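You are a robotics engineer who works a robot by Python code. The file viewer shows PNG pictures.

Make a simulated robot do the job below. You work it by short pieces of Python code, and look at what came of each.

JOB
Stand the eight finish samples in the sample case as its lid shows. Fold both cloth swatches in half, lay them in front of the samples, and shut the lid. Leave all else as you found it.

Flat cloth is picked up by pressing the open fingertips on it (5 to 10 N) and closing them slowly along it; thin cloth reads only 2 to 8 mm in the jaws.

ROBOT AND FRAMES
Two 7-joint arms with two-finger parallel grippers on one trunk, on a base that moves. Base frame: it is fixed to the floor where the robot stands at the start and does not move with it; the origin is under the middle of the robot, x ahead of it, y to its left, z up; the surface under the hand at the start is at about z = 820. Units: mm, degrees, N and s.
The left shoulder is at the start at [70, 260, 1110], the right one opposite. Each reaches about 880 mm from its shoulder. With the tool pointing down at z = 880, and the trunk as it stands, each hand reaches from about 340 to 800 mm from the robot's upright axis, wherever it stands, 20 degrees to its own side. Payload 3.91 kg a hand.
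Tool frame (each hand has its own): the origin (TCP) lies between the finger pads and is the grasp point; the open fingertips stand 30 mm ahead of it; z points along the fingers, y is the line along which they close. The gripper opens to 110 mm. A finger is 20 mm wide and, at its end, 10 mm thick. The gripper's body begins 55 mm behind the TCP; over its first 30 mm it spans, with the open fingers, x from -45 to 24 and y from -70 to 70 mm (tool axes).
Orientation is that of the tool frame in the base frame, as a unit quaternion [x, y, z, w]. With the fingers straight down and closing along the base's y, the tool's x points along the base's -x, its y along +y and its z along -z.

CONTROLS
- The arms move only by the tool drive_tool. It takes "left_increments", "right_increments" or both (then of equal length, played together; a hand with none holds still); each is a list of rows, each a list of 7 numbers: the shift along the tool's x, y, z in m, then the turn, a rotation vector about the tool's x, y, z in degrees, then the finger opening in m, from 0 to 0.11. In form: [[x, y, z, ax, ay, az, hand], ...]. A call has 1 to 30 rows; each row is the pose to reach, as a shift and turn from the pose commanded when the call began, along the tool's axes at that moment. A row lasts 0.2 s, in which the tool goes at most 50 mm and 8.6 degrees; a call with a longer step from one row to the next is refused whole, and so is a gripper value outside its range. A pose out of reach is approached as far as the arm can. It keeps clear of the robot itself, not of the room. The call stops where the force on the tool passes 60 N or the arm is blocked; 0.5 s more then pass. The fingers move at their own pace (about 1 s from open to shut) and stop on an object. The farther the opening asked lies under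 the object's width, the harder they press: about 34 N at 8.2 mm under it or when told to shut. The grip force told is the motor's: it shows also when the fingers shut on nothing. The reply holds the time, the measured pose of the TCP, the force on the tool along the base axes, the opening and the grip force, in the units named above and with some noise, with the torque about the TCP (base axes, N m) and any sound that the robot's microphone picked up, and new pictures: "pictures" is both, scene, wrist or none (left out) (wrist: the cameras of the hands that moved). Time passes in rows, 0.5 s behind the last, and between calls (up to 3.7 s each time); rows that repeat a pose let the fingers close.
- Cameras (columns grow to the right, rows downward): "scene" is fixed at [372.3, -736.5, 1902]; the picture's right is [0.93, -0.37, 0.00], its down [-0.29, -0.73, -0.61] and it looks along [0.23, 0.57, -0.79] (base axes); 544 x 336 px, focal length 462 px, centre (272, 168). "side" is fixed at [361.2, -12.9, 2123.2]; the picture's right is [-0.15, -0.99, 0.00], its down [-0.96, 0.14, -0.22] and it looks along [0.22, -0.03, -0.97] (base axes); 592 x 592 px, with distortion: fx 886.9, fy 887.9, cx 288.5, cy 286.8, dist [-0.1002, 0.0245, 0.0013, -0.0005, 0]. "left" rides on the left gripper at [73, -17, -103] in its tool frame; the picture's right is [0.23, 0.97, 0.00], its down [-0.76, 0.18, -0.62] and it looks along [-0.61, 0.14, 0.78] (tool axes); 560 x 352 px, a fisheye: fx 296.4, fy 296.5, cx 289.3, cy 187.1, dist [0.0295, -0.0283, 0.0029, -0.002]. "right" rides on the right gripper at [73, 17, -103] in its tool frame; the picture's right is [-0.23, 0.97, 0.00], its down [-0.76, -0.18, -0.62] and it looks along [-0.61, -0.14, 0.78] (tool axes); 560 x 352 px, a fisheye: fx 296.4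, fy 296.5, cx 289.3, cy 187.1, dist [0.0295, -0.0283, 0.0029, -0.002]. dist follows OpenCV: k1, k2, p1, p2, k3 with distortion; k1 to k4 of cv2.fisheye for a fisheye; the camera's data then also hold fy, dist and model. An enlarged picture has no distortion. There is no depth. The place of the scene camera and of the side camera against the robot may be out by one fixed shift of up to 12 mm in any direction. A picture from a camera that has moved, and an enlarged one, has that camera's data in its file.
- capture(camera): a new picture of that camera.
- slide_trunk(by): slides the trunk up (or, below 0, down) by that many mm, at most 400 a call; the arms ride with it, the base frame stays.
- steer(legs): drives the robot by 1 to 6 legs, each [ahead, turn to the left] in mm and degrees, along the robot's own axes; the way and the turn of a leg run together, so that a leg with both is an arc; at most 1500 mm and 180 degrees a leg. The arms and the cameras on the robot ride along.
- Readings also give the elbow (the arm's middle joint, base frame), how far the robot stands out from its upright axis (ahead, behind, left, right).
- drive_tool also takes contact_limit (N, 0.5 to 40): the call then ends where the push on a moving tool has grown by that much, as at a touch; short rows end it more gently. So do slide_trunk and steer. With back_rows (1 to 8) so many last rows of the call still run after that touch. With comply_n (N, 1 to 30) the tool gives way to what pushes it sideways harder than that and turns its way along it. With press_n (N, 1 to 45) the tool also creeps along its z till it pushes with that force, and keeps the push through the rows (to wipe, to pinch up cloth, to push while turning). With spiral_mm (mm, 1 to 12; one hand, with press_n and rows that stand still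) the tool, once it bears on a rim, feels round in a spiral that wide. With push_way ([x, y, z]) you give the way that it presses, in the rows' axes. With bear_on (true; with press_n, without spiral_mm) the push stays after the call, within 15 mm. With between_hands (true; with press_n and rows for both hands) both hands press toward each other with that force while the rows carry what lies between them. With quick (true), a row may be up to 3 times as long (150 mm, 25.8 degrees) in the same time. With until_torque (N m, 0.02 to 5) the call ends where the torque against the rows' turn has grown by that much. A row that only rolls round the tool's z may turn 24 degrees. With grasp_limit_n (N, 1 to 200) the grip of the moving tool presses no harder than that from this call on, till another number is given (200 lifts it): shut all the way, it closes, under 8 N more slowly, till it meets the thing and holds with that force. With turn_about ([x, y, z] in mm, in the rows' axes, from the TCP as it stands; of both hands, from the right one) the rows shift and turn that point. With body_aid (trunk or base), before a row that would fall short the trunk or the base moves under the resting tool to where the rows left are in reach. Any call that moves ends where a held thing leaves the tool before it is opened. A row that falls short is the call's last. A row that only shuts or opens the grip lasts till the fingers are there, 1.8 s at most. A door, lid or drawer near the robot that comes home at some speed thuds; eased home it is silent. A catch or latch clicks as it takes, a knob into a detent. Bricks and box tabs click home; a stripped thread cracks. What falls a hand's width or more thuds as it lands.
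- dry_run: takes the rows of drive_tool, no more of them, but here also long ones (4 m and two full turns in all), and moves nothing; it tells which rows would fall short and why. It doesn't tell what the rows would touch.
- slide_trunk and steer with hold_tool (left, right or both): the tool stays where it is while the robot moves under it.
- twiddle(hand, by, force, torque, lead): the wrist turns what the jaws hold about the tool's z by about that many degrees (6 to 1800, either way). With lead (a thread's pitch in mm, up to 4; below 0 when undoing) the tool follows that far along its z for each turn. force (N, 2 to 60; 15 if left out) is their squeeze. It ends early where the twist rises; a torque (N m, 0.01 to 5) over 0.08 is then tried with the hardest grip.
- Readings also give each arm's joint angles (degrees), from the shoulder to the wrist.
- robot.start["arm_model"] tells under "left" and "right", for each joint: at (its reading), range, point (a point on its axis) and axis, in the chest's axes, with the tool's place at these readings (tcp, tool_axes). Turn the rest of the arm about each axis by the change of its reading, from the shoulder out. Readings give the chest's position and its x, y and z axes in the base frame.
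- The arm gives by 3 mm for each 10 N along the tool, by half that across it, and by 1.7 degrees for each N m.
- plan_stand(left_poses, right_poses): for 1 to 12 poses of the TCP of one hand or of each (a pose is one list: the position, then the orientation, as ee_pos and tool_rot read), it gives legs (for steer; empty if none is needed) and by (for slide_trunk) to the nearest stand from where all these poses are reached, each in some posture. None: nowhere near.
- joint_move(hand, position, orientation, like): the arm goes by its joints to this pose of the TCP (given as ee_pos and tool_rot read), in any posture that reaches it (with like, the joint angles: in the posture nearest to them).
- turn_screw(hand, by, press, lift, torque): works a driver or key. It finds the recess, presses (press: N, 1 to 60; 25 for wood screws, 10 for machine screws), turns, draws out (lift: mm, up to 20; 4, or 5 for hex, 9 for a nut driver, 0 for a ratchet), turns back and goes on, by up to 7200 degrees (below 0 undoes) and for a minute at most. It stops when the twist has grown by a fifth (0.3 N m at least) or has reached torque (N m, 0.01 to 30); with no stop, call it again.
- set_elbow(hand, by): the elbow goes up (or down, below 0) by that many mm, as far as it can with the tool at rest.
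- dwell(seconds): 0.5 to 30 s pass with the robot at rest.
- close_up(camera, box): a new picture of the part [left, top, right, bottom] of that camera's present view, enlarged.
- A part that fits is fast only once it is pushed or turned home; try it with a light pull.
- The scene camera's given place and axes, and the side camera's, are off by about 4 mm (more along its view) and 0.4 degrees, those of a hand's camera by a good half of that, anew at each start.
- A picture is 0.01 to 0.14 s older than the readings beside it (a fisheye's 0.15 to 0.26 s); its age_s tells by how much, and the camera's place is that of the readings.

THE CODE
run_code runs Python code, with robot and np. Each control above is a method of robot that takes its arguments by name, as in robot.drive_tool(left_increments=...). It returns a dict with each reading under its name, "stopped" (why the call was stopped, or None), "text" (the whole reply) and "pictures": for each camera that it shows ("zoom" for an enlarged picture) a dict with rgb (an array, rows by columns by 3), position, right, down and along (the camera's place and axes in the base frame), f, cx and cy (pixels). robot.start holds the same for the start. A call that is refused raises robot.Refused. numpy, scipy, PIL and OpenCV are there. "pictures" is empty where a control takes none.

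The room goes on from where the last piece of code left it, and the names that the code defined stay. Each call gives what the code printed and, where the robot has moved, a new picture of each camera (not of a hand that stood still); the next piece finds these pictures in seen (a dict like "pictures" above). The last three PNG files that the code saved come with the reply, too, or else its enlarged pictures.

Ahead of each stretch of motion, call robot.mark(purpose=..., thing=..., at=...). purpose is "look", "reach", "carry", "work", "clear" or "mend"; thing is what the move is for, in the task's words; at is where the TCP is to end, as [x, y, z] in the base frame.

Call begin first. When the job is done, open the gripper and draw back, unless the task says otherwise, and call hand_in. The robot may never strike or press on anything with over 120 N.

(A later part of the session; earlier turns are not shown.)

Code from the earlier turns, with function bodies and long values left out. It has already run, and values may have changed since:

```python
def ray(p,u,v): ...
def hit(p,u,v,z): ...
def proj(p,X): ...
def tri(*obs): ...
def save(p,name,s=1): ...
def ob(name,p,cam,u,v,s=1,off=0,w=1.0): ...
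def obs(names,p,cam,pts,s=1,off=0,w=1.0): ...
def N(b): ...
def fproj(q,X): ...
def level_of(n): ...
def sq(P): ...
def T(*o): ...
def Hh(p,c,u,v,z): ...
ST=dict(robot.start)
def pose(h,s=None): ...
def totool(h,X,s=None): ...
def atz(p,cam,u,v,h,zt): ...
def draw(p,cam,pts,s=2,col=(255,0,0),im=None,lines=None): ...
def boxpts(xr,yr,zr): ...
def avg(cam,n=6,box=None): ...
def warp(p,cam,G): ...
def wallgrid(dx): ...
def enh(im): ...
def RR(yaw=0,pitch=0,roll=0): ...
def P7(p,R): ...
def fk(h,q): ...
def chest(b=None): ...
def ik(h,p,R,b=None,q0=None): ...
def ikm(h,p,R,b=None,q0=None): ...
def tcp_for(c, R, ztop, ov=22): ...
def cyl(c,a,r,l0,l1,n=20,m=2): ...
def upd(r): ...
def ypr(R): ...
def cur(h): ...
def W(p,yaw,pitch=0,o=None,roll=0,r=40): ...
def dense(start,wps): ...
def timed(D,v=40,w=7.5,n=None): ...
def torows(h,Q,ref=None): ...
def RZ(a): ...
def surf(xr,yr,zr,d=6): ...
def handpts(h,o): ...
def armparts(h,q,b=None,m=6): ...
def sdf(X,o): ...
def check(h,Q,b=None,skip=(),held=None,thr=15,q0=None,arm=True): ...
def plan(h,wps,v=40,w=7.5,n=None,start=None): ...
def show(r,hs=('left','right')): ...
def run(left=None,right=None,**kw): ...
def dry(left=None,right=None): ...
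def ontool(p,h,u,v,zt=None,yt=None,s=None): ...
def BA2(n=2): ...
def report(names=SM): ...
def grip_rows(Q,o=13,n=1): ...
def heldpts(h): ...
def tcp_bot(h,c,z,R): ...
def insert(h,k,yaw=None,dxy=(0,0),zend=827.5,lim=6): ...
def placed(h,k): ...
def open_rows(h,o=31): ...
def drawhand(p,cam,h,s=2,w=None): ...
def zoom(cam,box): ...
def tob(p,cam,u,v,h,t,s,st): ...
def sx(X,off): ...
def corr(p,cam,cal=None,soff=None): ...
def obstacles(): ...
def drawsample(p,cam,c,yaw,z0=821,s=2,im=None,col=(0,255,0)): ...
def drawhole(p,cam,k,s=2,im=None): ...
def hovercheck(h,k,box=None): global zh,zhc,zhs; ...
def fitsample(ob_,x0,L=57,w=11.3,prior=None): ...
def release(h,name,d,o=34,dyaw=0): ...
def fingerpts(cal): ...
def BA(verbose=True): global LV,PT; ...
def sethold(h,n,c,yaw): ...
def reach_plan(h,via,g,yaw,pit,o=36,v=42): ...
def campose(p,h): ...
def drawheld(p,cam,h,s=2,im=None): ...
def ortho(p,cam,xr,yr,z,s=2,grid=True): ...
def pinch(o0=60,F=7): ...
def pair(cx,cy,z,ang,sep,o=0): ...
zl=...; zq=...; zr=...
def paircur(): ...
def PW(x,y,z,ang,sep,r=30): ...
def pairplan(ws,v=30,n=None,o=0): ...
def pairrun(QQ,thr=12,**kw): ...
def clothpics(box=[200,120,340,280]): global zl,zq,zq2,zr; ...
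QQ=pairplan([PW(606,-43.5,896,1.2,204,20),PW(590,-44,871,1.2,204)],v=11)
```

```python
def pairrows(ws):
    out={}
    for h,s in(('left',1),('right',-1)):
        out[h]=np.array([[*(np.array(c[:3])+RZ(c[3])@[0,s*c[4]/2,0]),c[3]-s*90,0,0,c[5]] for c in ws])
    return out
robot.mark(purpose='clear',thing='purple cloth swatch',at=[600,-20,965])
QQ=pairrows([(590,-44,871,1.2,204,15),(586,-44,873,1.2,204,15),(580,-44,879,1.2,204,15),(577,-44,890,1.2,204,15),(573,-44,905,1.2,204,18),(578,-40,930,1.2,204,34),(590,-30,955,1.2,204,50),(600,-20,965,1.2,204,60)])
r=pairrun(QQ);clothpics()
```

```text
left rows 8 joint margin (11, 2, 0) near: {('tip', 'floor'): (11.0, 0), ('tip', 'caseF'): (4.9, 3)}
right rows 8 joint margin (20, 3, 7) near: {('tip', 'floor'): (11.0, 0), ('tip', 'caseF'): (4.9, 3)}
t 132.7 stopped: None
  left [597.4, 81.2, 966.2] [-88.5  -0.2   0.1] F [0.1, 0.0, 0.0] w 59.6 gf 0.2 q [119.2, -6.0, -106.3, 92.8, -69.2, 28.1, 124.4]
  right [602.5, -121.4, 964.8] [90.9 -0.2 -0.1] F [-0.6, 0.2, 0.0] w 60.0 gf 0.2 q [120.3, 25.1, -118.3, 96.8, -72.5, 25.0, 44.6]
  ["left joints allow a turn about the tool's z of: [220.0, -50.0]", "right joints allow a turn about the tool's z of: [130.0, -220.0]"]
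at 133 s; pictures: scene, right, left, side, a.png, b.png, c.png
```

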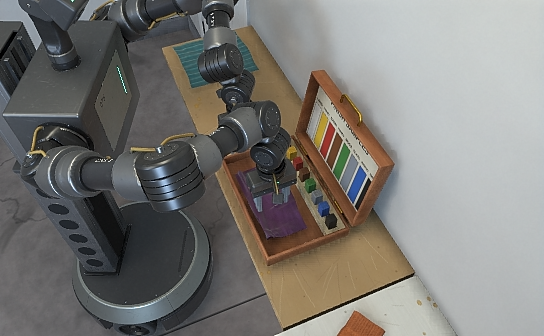

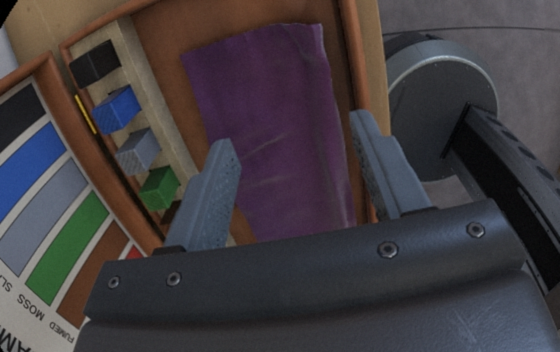

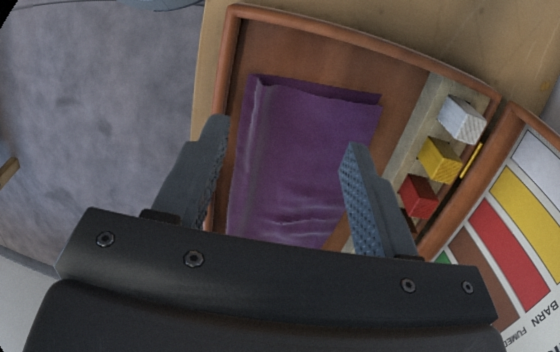

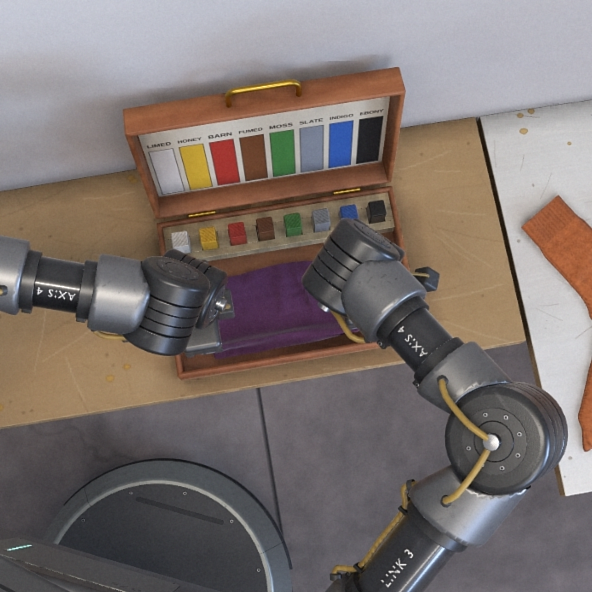

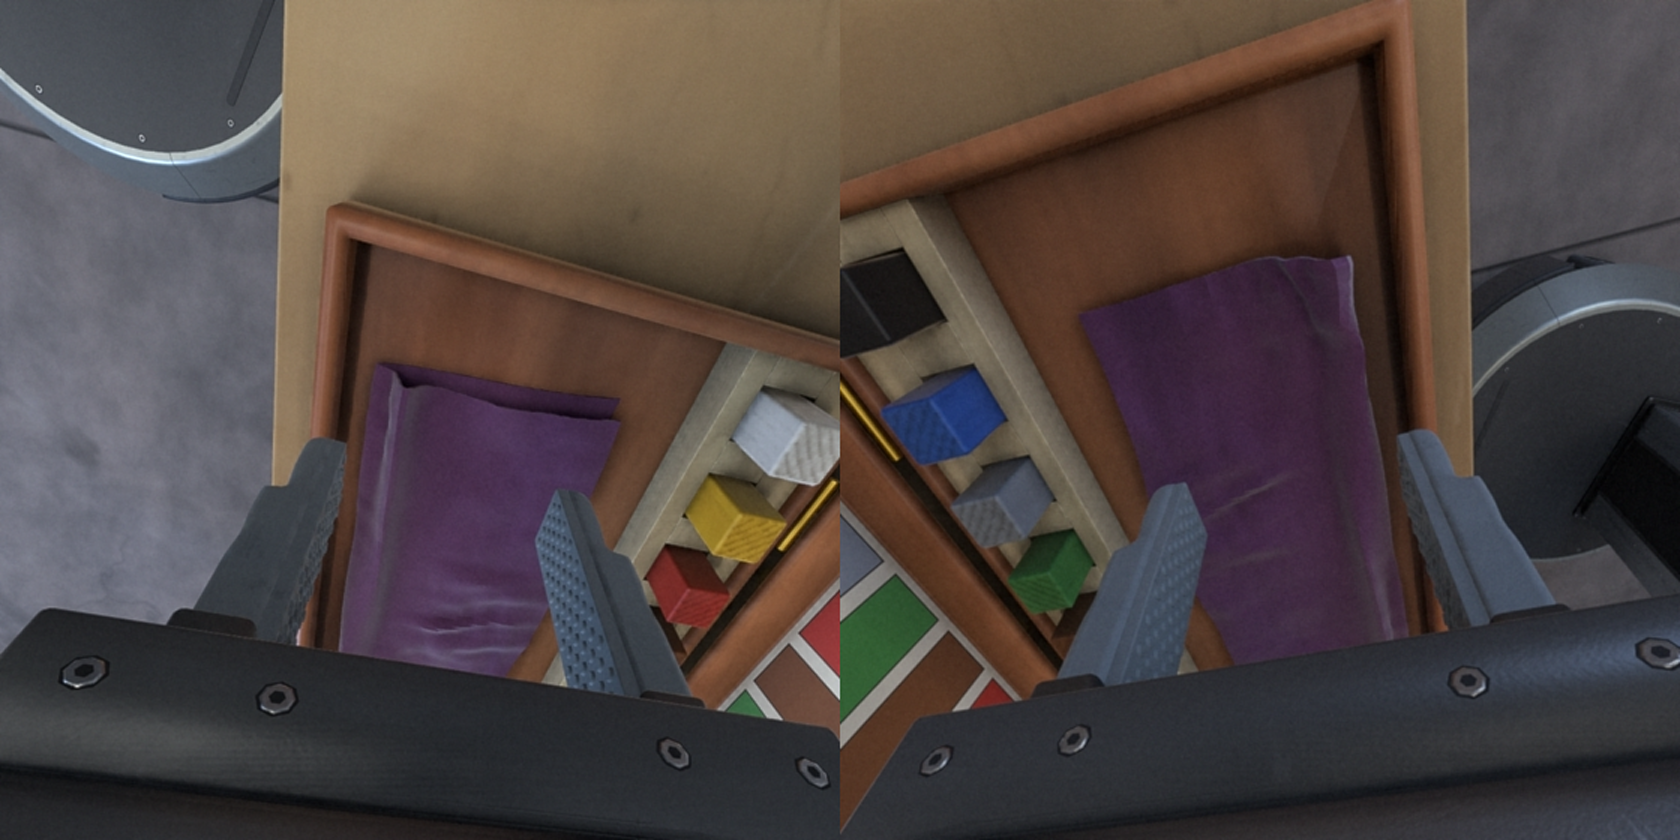

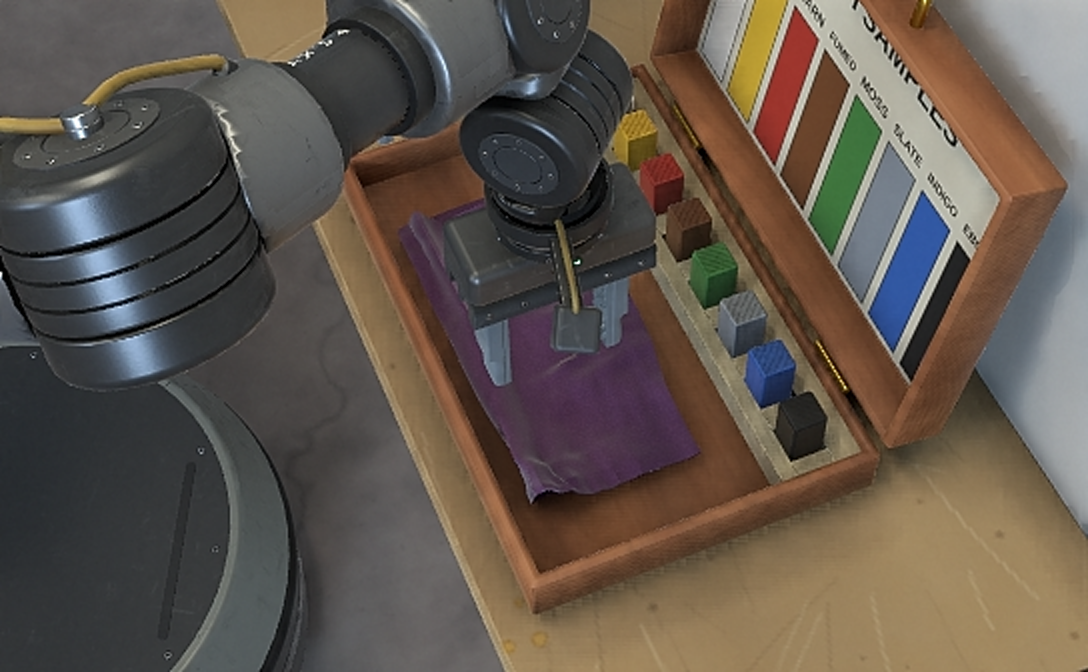

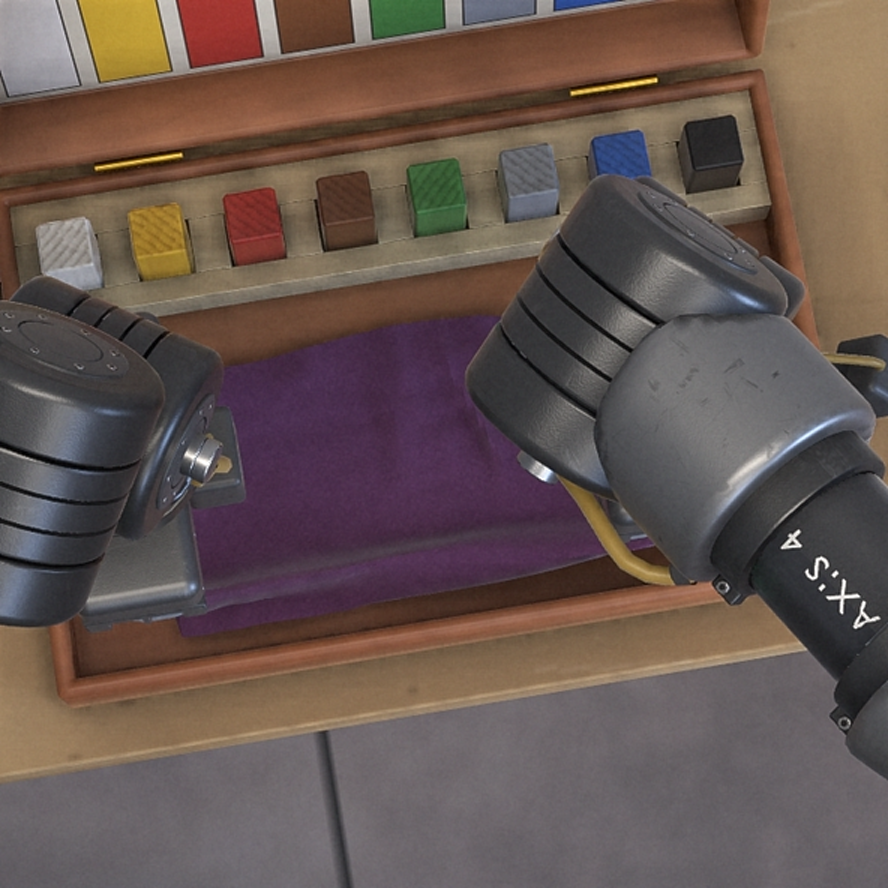

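```python
print([Hh(zl,'left',u/1.5,v/1.5,831) for u,v in[(377,363),(618,399),(620,422)]],[Hh(zr,'right',(u-840)/1.5,v/1.5,832) for u,v in[(1080,313),(1352,256)]])
def relpair(hd,z,r=450,sep=204):
    c=np.array(ST['chest position']);p=c+RZ(hd)@[r,0,0];return PW(p[0],p[1],z,hd,sep)
hd=ST['robot x, y, heading'][2]
robot.mark(purpose='reach',thing='teal cloth swatch',at=[673,627,852])
QQ=pairplan([relpair(hd,965)],v=36,o=60)
r=pairrun(QQ)
def sweep(h0,h1,thr=70):
    O=obstacles();res={};c0=ST['chest position']
    for t in np.linspace(h0,h1,14):
        b=(c0[0],c0[1],t,c0[2])
        for h in('left','right'):
            q=ST[h+'_joint angles'];c,Cm=chest(b);p,R,pts,ax=fk(h,q);parts=armparts(h,q,b);parts.update({k:v@(Cm@R).T+Cm@p+c for k,v in handpts(h,60).items()})
            parts['elbow']=cyl(Cm@pts[3]+c,Cm@ax[3],65,-70,70)
            for k,X in parts.items():
                for n,o in O.items():
                    s=sdf(X,o).min()
                    if s<thr and s<res.get((h,k,n),999): res[(h,k,n)]=round(float(s))
    print('sweep',res);return min(res.values(),default=thr)
if r and sweep(hd,23)>40:
    r=upd(robot.steer(legs=[[0,23-hd]]));show(r);print(r['robot x, y, heading'])
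    QQ=pairplan([PW(672,627,950,1.5,204)],v=36,o=60)
    r=pairrun(QQ)
```

```text
[array([567.3,  78.7, 831. ]), array([679.3,  90.8, 831. ]), array([685.3,  80.8, 831. ])] [array([ 686.9, -165.4,  832. ]), array([ 571.5, -161.3,  832. ])]
left rows 7 joint margin (18, 2, 0) near: {}
right rows 7 joint margin (21, 3, 0) near: {}
t 134.6 stopped: None
  left [639.4, 217.0, 964.4] [-113.3    0.1   -0.1] F [0.2, -0.4, 0.3] w 59.6 gf 0.2 q [121.8, 14.9, -109.8, 115.4, -66.7, 23.0, 99.8]
  right [558.2, 28.4, 964.8] [66.8 -0.3 -0.2] F [-0.5, -0.2, -0.2] w 60.0 gf 0.1 q [120.6, 15.1, -107.8, 115.2, -69.2, 22.6, 99.6]
  ["left joints allow a turn about the tool's z of: [280.0, -70.0]", "right joints allow a turn about the tool's z of: [70.0, -270.0]"]
sweep {}
t 137.2 stopped: None
  left [560.4, 570.4, 964.6] [-67.    0.1   0.1] F [0.0, 0.0, 0.1] w 59.6 gf 0.0 q [121.8, 14.9, -109.7, 115.3, -66.8, 23.0, 99.8]
  right [640.5, 381.7, 965.1] [113.1  -0.4  -0.1] F [0.2, -0.4, 0.0] w 60.0 gf 0.1 q [120.6, 15.0, -107.8, 115.1, -69.3, 22.7, 99.5]
[185.5, 300.3, 23.0]
left rows 7 joint margin (18, 3, 6) near: {}
right rows 7 joint margin (15, 2, 6) near: {}
t 139.1 stopped: None
  left [669.0, 730.0, 949.4] [-88.5  -0.   -0.2] F [0.2, 0.0, 0.1] w 59.6 gf 0.1 q [118.5, 14.8, -128.7, 78.6, -65.2, 32.9, 40.0]
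  right [674.5, 525.4, 950.4] [91.5 -0.1  0.1] F [0.0, -0.2, 0.3] w 60.0 gf 0.1 q [114.6, -6.0, -111.0, 77.5, -72.3, 29.1, 105.0]
  ["left joints allow a turn about the tool's z of: [220.0, -140.0]", "right joints allow a turn about the tool's z of: [70.0, -300.0]"]
at 139 s; pictures: scene, right, left, side
```

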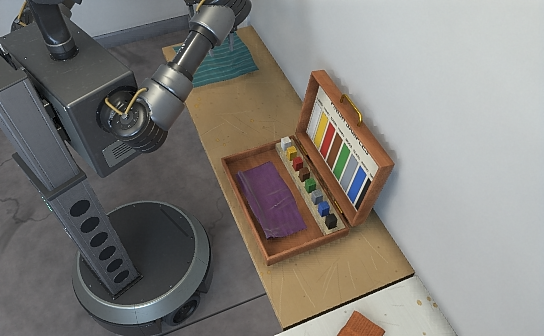

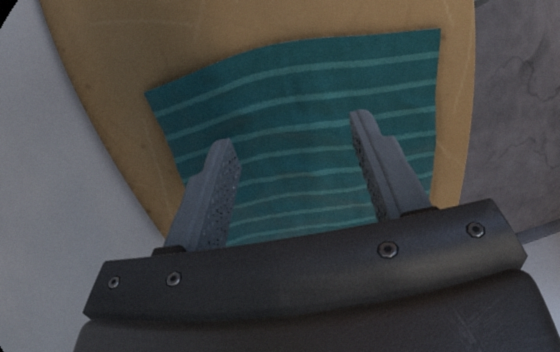

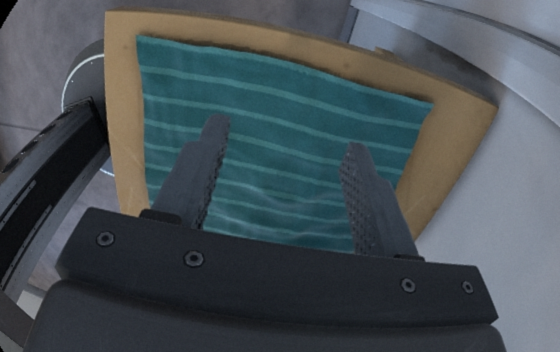

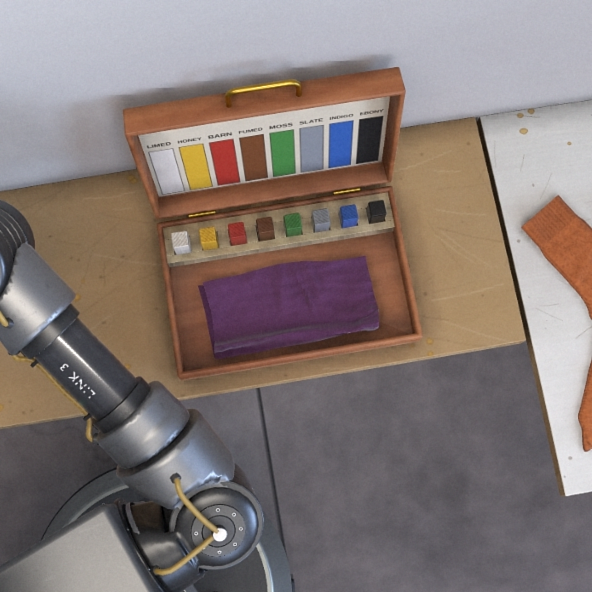

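```python
pl=seen['left'];pr=seen['right']
save(np.hstack([ortho(pl,'left',(500,860),(600,800),822),ortho(pr,'right',(500,860),(450,650),822)]),'a.png',1.4)
print('L',[Hh(pl,'left',u,v,822) for u,v in[(136,34),(433,103)]],'R',[Hh(pr,'right',u,v,822) for u,v in[(440,29),(144,94)]])
zP=zoom('side',[160,200,430,400]);save(ortho(zP,'side',(530,790),(-240,160),832,3),'b.png')
zP2=zoom('scene',[220,140,330,260]);save(zP2,'c.png',2.5)
```

```text
L [array([540.3, 747.1, 822. ]), array([795.5, 750. , 822. ])] R [array([547.8, 498.8, 822. ]), array([802.4, 504.3, 822. ])]
at 139 s; pictures: a.png, b.png, c.png
```

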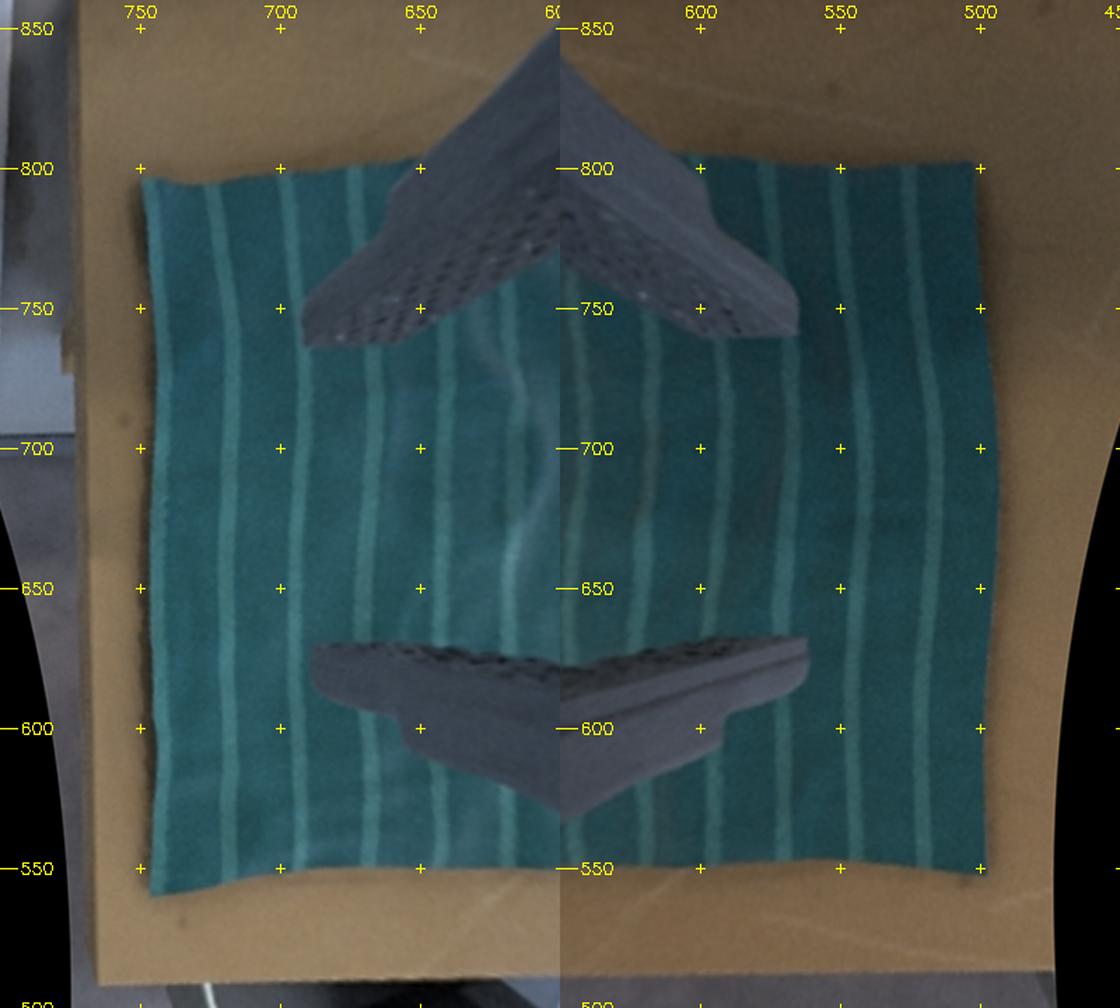

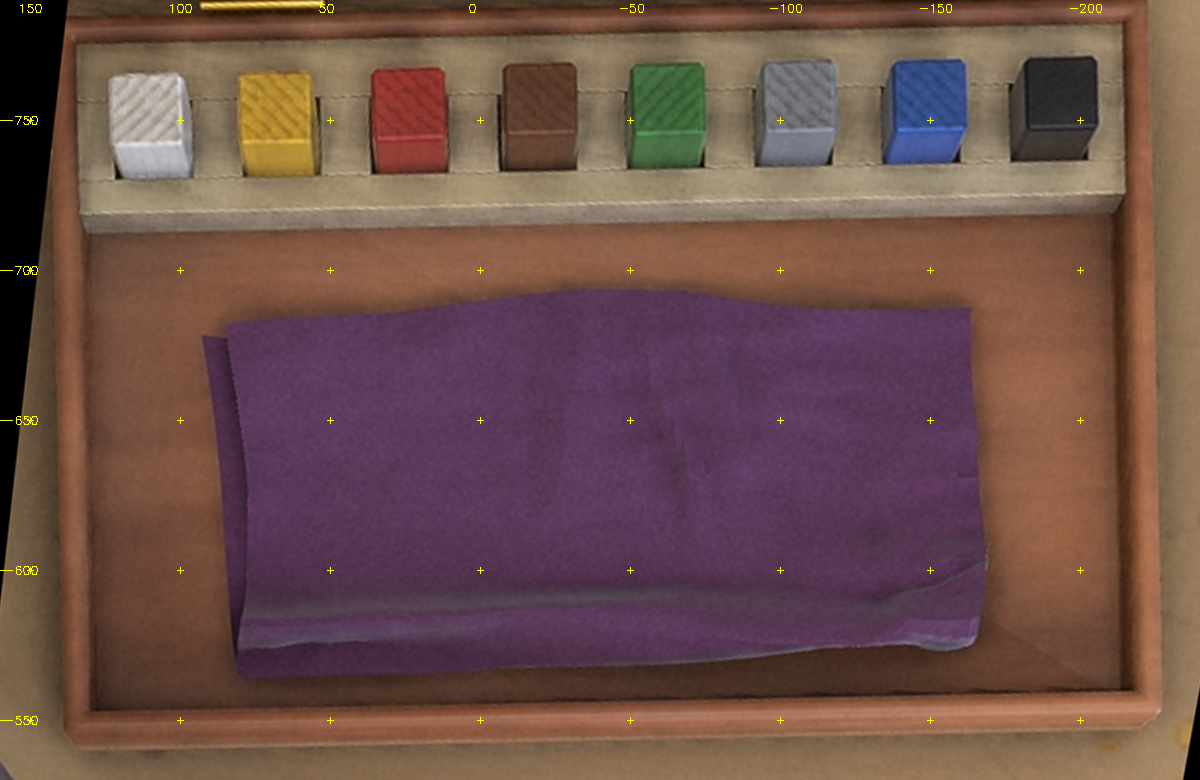

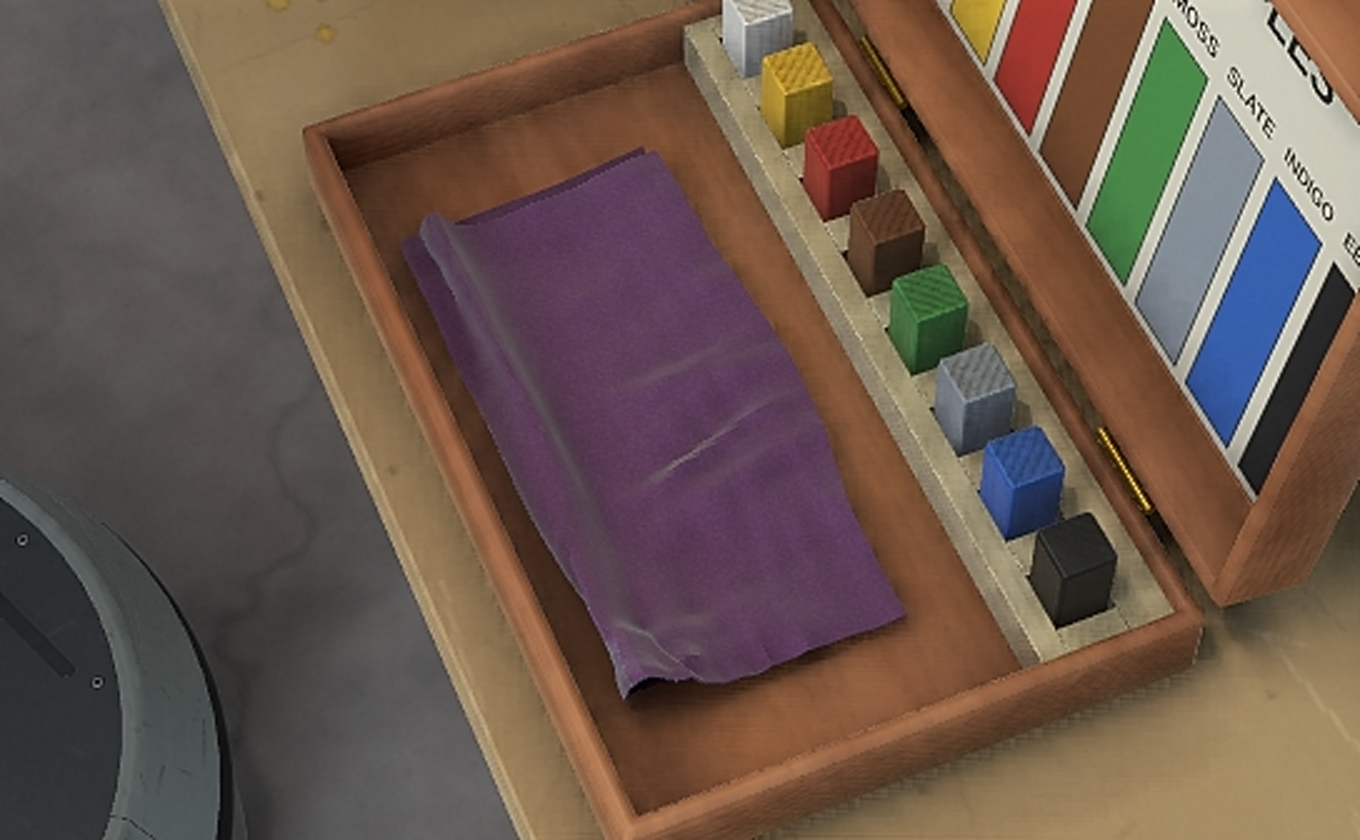

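```python
print({h:cur(h).round(1) for h in('left','right')},ST['robot x, y, heading'])
PP={'left':np.array([673.5,722.5,855.5]),'right':np.array([680.,517.5,855.5])}
YW={'left':-88.2,'right':91.8}
robot.mark(purpose='reach',thing='teal cloth swatch',at=[677,620,852])
QQ={h:plan(h,[W(PP[h]+[0,0,30],YW[h],0,60,r=15),W(PP[h],YW[h],0,60)],n=6) for h in PP}
r=pairrun(QQ,thr=3)
if r and r['stopped'] is None:
    robot.mark(purpose='work',thing='teal cloth swatch',at=[677,620,851])
    r=pinch()
    pl=robot.capture(camera='left')['pictures']['left'];pr=robot.capture(camera='right')['pictures']['right']
    save(np.hstack([ortho(pl,'left',(500,860),(600,800),822),ortho(pr,'right',(500,860),(450,650),822)]),'a.png',1.4)
```

```text
{'left': array([669. , 730. , 949.4, -88.5,  -0. ,  -0.2,  60. ]), 'right': array([674.5, 525.4, 950.4,  91.5,  -0.1,   0.1,  60. ])} [185.5, 300.3, 23.0]
left rows 6 joint margin (19, 3, 0) near: {}
right rows 6 joint margin (16, 2, 0) near: {}
t 140.9 stopped: None
  left [674.1, 721.1, 855.5] [-88.5  -0.   -0.2] F [0.0, 0.0, 0.2] w 59.6 gf 0.0 q [107.3, 14.9, -126.1, 77.5, -62.6, 23.0, 41.4]
  right [680.4, 517.3, 855.4] [91.5 -0.2  0. ] F [0.3, -0.1, -0.2] w 60.0 gf 0.1 q [105.0, -5.2, -115.1, 79.0, -66.7, 19.7, 106.4]
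  ["left joints allow a turn about the tool's z of: [220.0, -140.0]", "right joints allow a turn about the tool's z of: [70.0, -300.0]"]
t 148.8 stopped: None
  left [675.1, 720.7, 851.7] [-88.4   0.    0.5] F [2.2, -0.3, 7.1] w 5.6 gf 5.9 q [106.7, 15.2, -125.7, 77.5, -62.1, 21.9, 41.5]
  right [678.7, 517.3, 851.3] [91.8  0.6 -0.1] F [-2.5, 0.5, 6.7] w 9.4 gf 34.1 q [104.4, -4.9, -115.0, 79.4, -66.2, 18.7, 106.4]
  ["left joints allow a turn about the tool's z of: [220.0, -140.0]", "right joints allow a turn about the tool's z of: [70.0, -300.0]"]
at 149 s; pictures: scene, right, left, side, a.png
```

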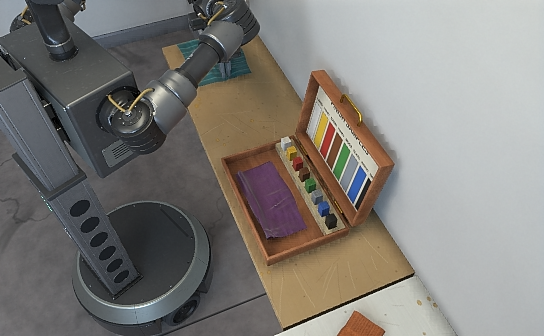

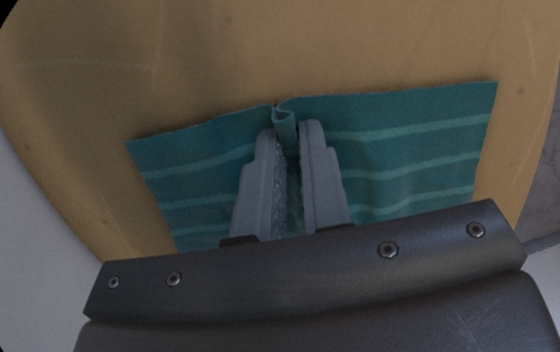

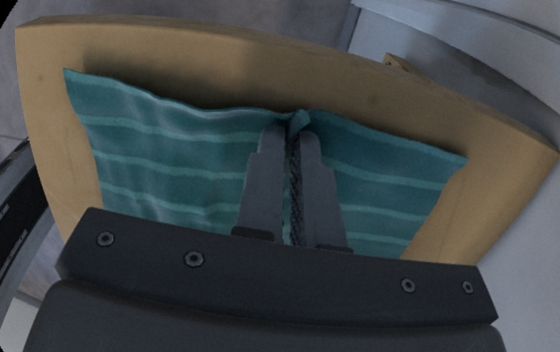

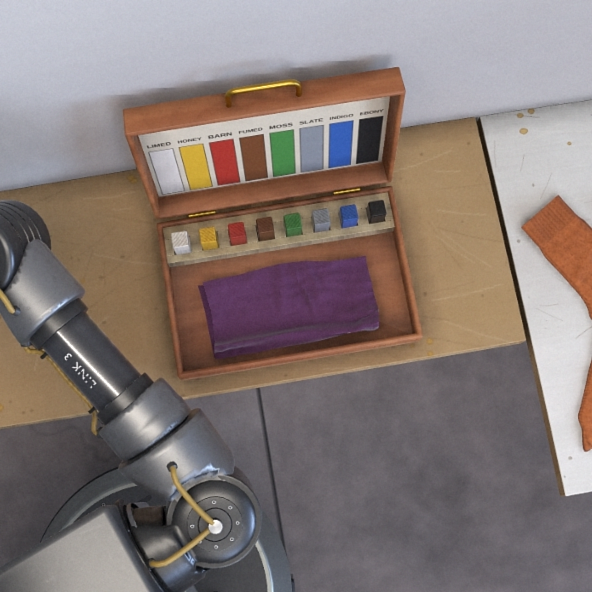

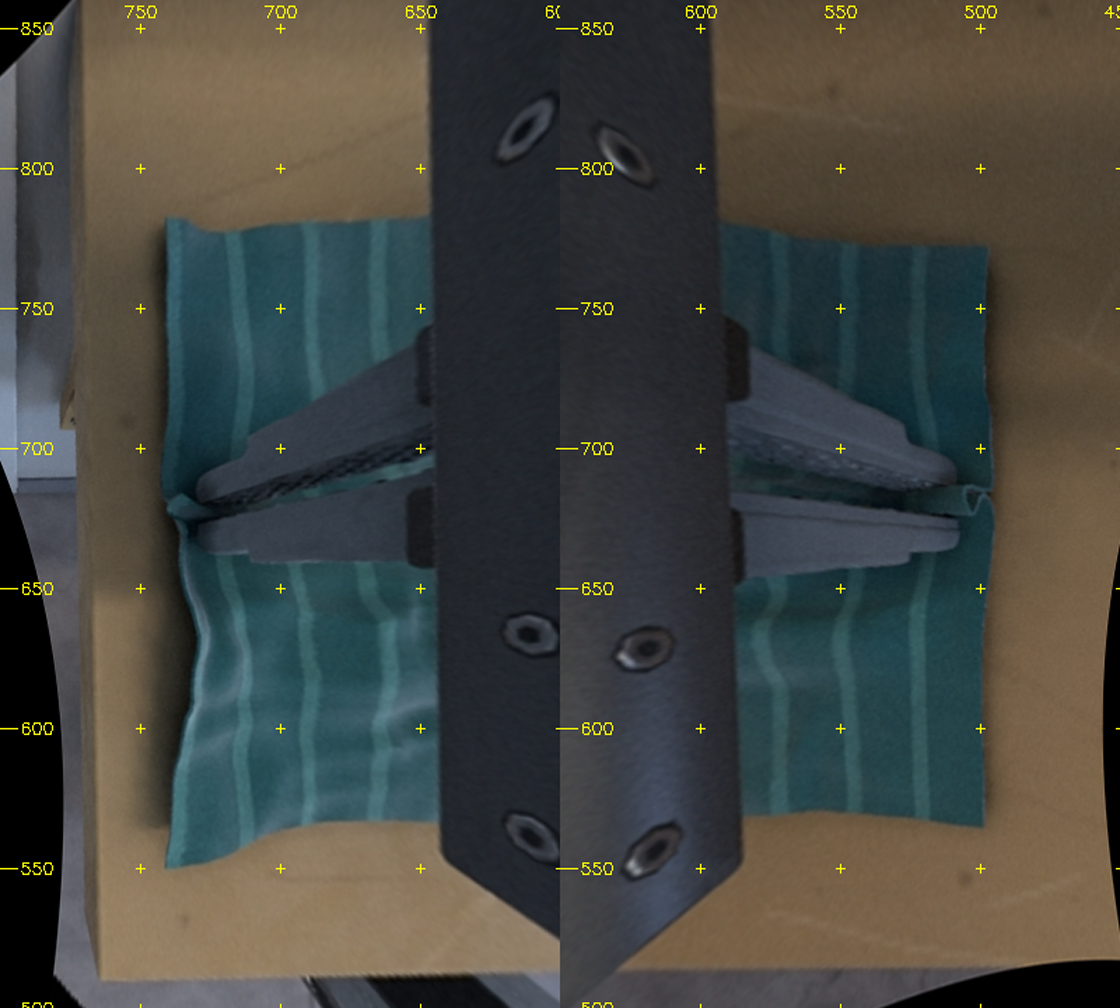

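```python
robot.mark(purpose='work',thing='teal cloth swatch',at=[677,620,1005])
c=paircur();print(c);SEP=float(c[6])
QQ=pairplan([PW(c[0],c[1],1006,c[3],SEP)],n=10)
r=pairrun(QQ,thr=3)
zl=zoom('left',[140,0,440,260]);zr=zoom('right',[140,0,440,260]);save(np.hstack([zl['rgb'],zr['rgb']]),'a.png',1.5)
zq=zoom('scene',[160,0,290,110]);save(zq,'b.png',2)
```

```text
[676.9        619.         851.5          1.01397872   0.           0.         203.43185591]
left rows 10 joint margin (16, 3, 8) near: {}
right rows 10 joint margin (16, 2, 6) near: {}
t 151.3 stopped: None
  left [675.4, 722.2, 1002.7] [-88.9   0.1  -0.6] F [0.1, 0.2, -0.1] w 2.2 gf 34.5 q [121.0, 12.6, -124.7, 72.3, -74.3, 37.2, 33.5]
  right [680.2, 519.1, 1002.1] [91.  -0.7  0.1] F [-0.1, -0.6, 0.2] w 7.6 gf 28.8 q [123.1, -6.8, -116.6, 76.8, -68.4, 39.1, 105.1]
  ["left joints allow a turn about the tool's z of: [220.0, -140.0]", "right joints allow a turn about the tool's z of: [70.0, -300.0]"]
at 152 s; pictures: scene, right, left, side, a.png, b.png
```

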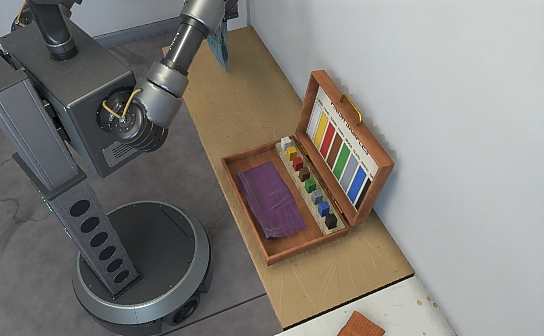

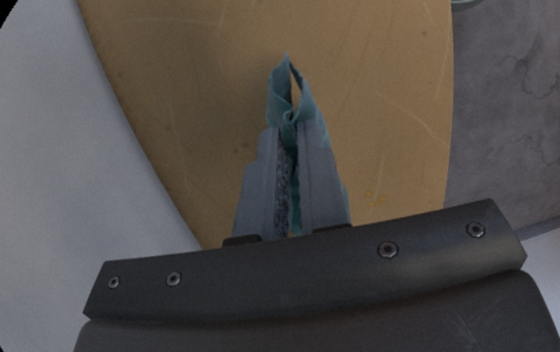

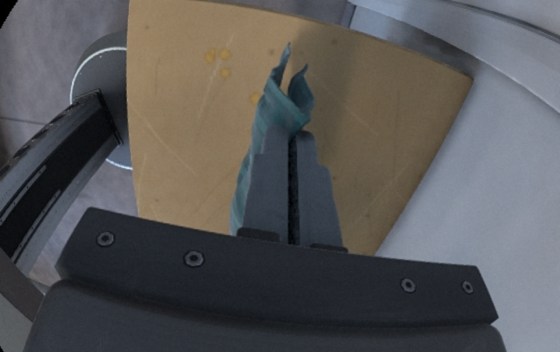

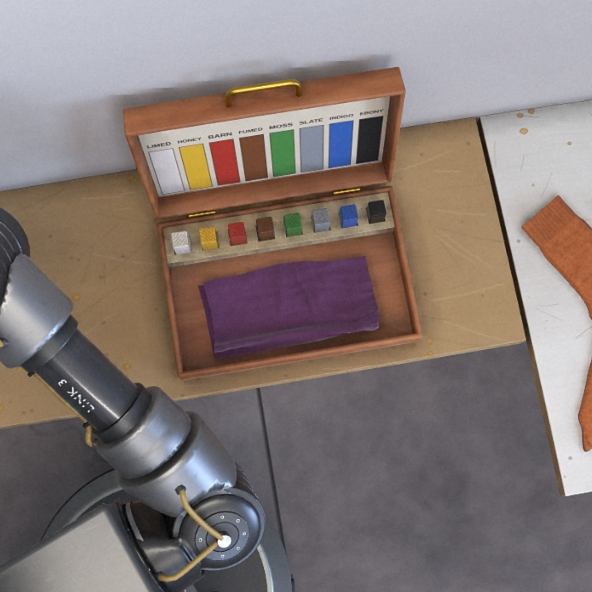

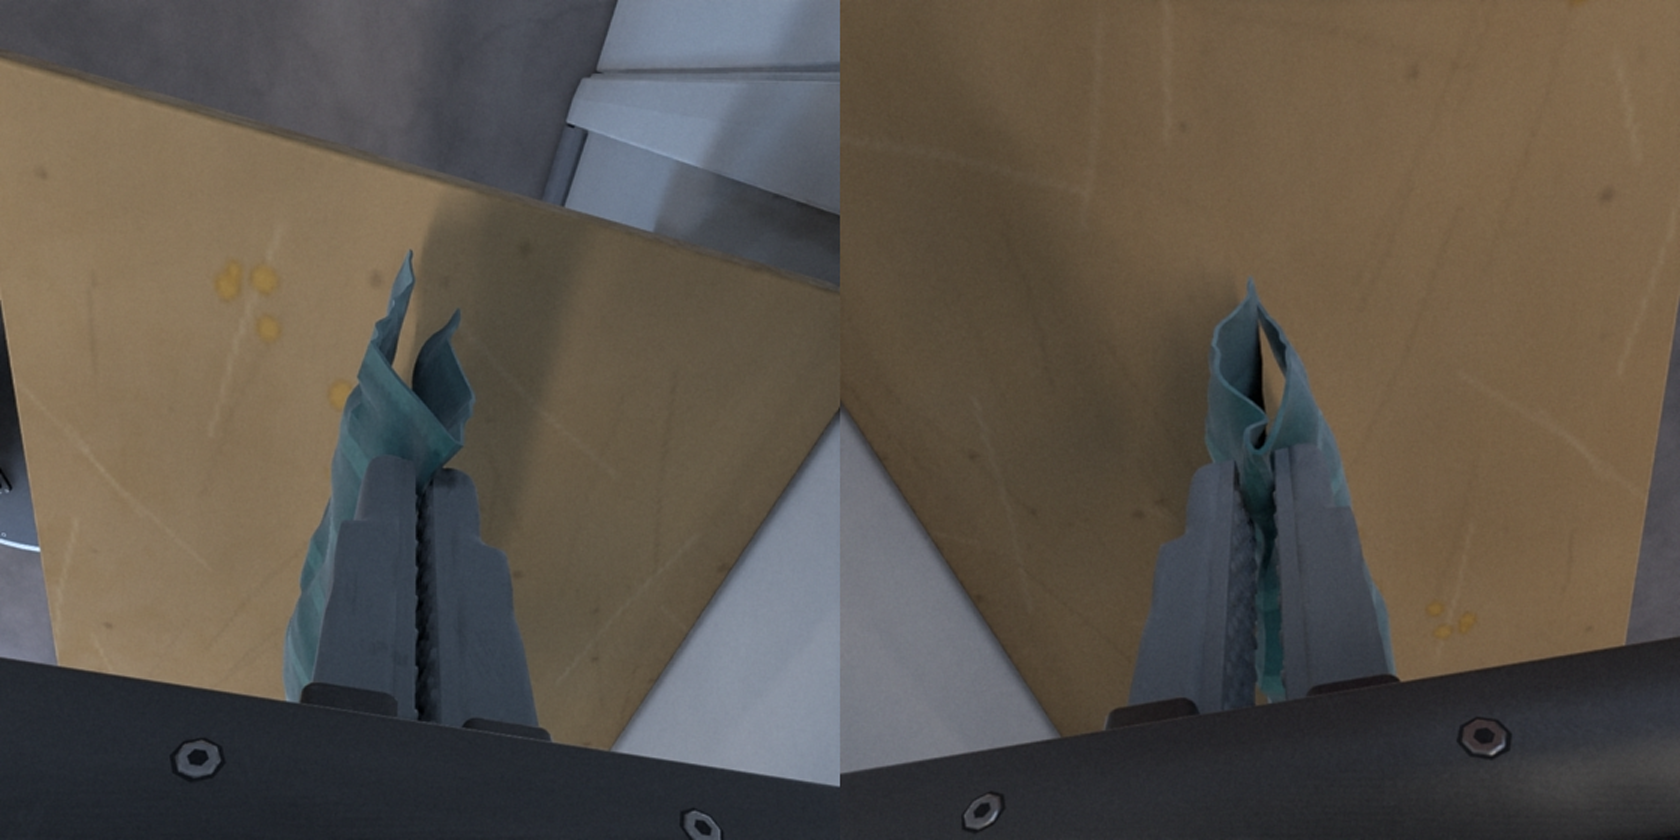

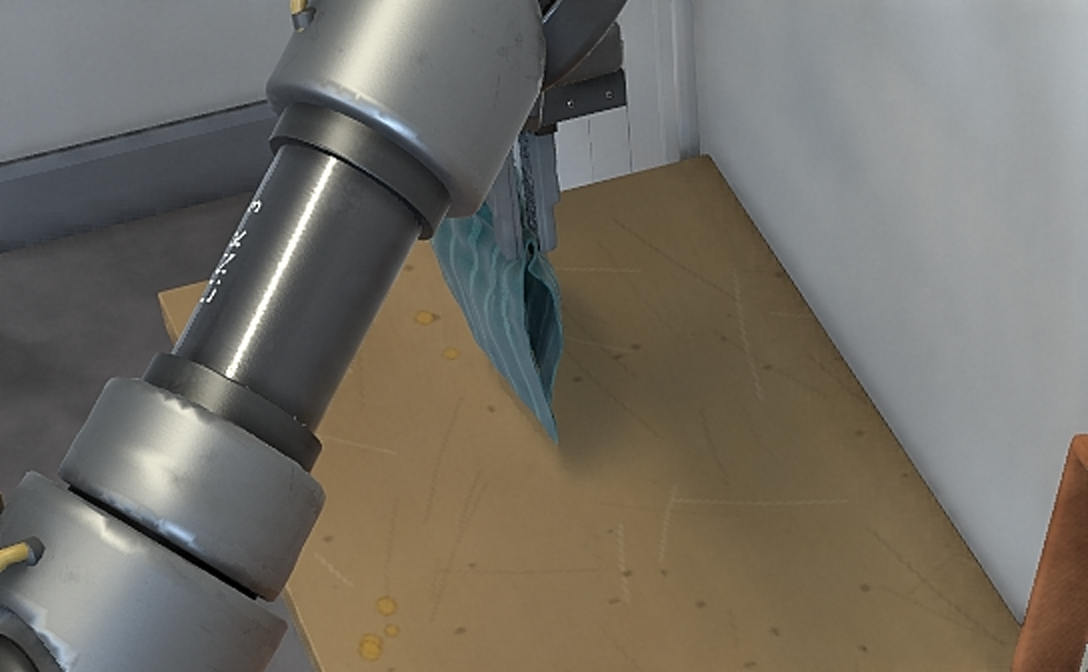

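```python
print(T((zr,'right',410/1.5,278/1.5),(zq,'scene',557/2,444/2)),[Hh(zl,'left',411/1.5,249/1.5,z) for z in(835,850,865)])
robot.mark(purpose='carry',thing='teal cloth swatch',at=[598,-43,876])
hd=ST['robot x, y, heading'][2]
QQ=pairplan([relpair(hd,1018,465,SEP)],v=32)
r=pairrun(QQ)
if r and r['stopped'] is None and sweep(hd,-23)>40:
    r=upd(robot.steer(legs=[[0,-23-hd]]));show(r);print(r['robot x, y, heading'])
    if r['stopped'] is None:
        QQ=pairplan([PW(668,-20,1018,-3,SEP,45),PW(708,-42,996,1.2,SEP)],v=26)
        r=pairrun(QQ,thr=30);clothpics()
```

```text
(array([680.5, 499. , 851.9]), [0.4, 0.4]) [array([667.6, 745.4, 835. ]), array([667.1, 748.2, 850. ]), array([666.6, 751. , 865. ])]
left rows 7 joint margin (17, 3, 0) near: {}
right rows 7 joint margin (18, 2, 0) near: {}
t 154.1 stopped: None
  left [573.8, 575.8, 1017.3] [-67.2   0.2   0.1] F [-0.3, 0.1, 0.0] w 2.0 gf 33.4 q [127.9, 14.6, -109.6, 109.8, -68.3, 30.9, 94.7]
  right [653.9, 388.7, 1017.7] [113.1   0.3  -0.2] F [-0.4, -0.7, -0.3] w 7.0 gf 27.4 q [129.2, 14.2, -111.7, 109.9, -65.8, 31.6, 95.2]
  ["left joints allow a turn about the tool's z of: [270.0, -80.0]", "right joints allow a turn about the tool's z of: [80.0, -270.0]"]
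sweep {}
t 157.3 stopped: None
  left [654.0, 214.0, 1017.1] [-113.1    0.1    0.2] F [-0.1, -0.2, 0.2] w 2.0 gf 33.9 q [127.8, 14.6, -109.6, 109.8, -68.3, 31.0, 94.7]
  right [575.0, 25.8, 1017.2] [67.2  0.3 -0.1] F [-0.3, -0.2, 0.1] w 7.6 gf 28.7 q [129.1, 14.2, -111.7, 109.8, -65.9, 31.6, 95.1]
[183.7, 300.1, -23.0]
left rows 10 joint margin (11, 2, 9) near: {}
right rows 10 joint margin (12, 3, 9) near: {}
t 159.7 stopped: None
  left [705.7, 58.5, 996.6] [-88.8  -0.    0. ] F [0.1, -0.2, 0.0] w 2.0 gf 34.0 q [119.8, -11.5, -118.6, 63.1, -72.3, 41.4, 97.8]
  right [709.8, -144.1, 996.5] [91.  -0.2  0. ] F [0.0, -0.3, 0.2] w 7.4 gf 28.8 q [119.5, 6.4, -135.5, 59.4, -68.9, 45.7, 25.7]
  ["left joints allow a turn about the tool's z of: [300.0, -80.0]", "right joints allow a turn about the tool's z of: [150.0, -210.0]"]
at 160 s; pictures: scene, right, left, side, a.png, b.png, c.png
```

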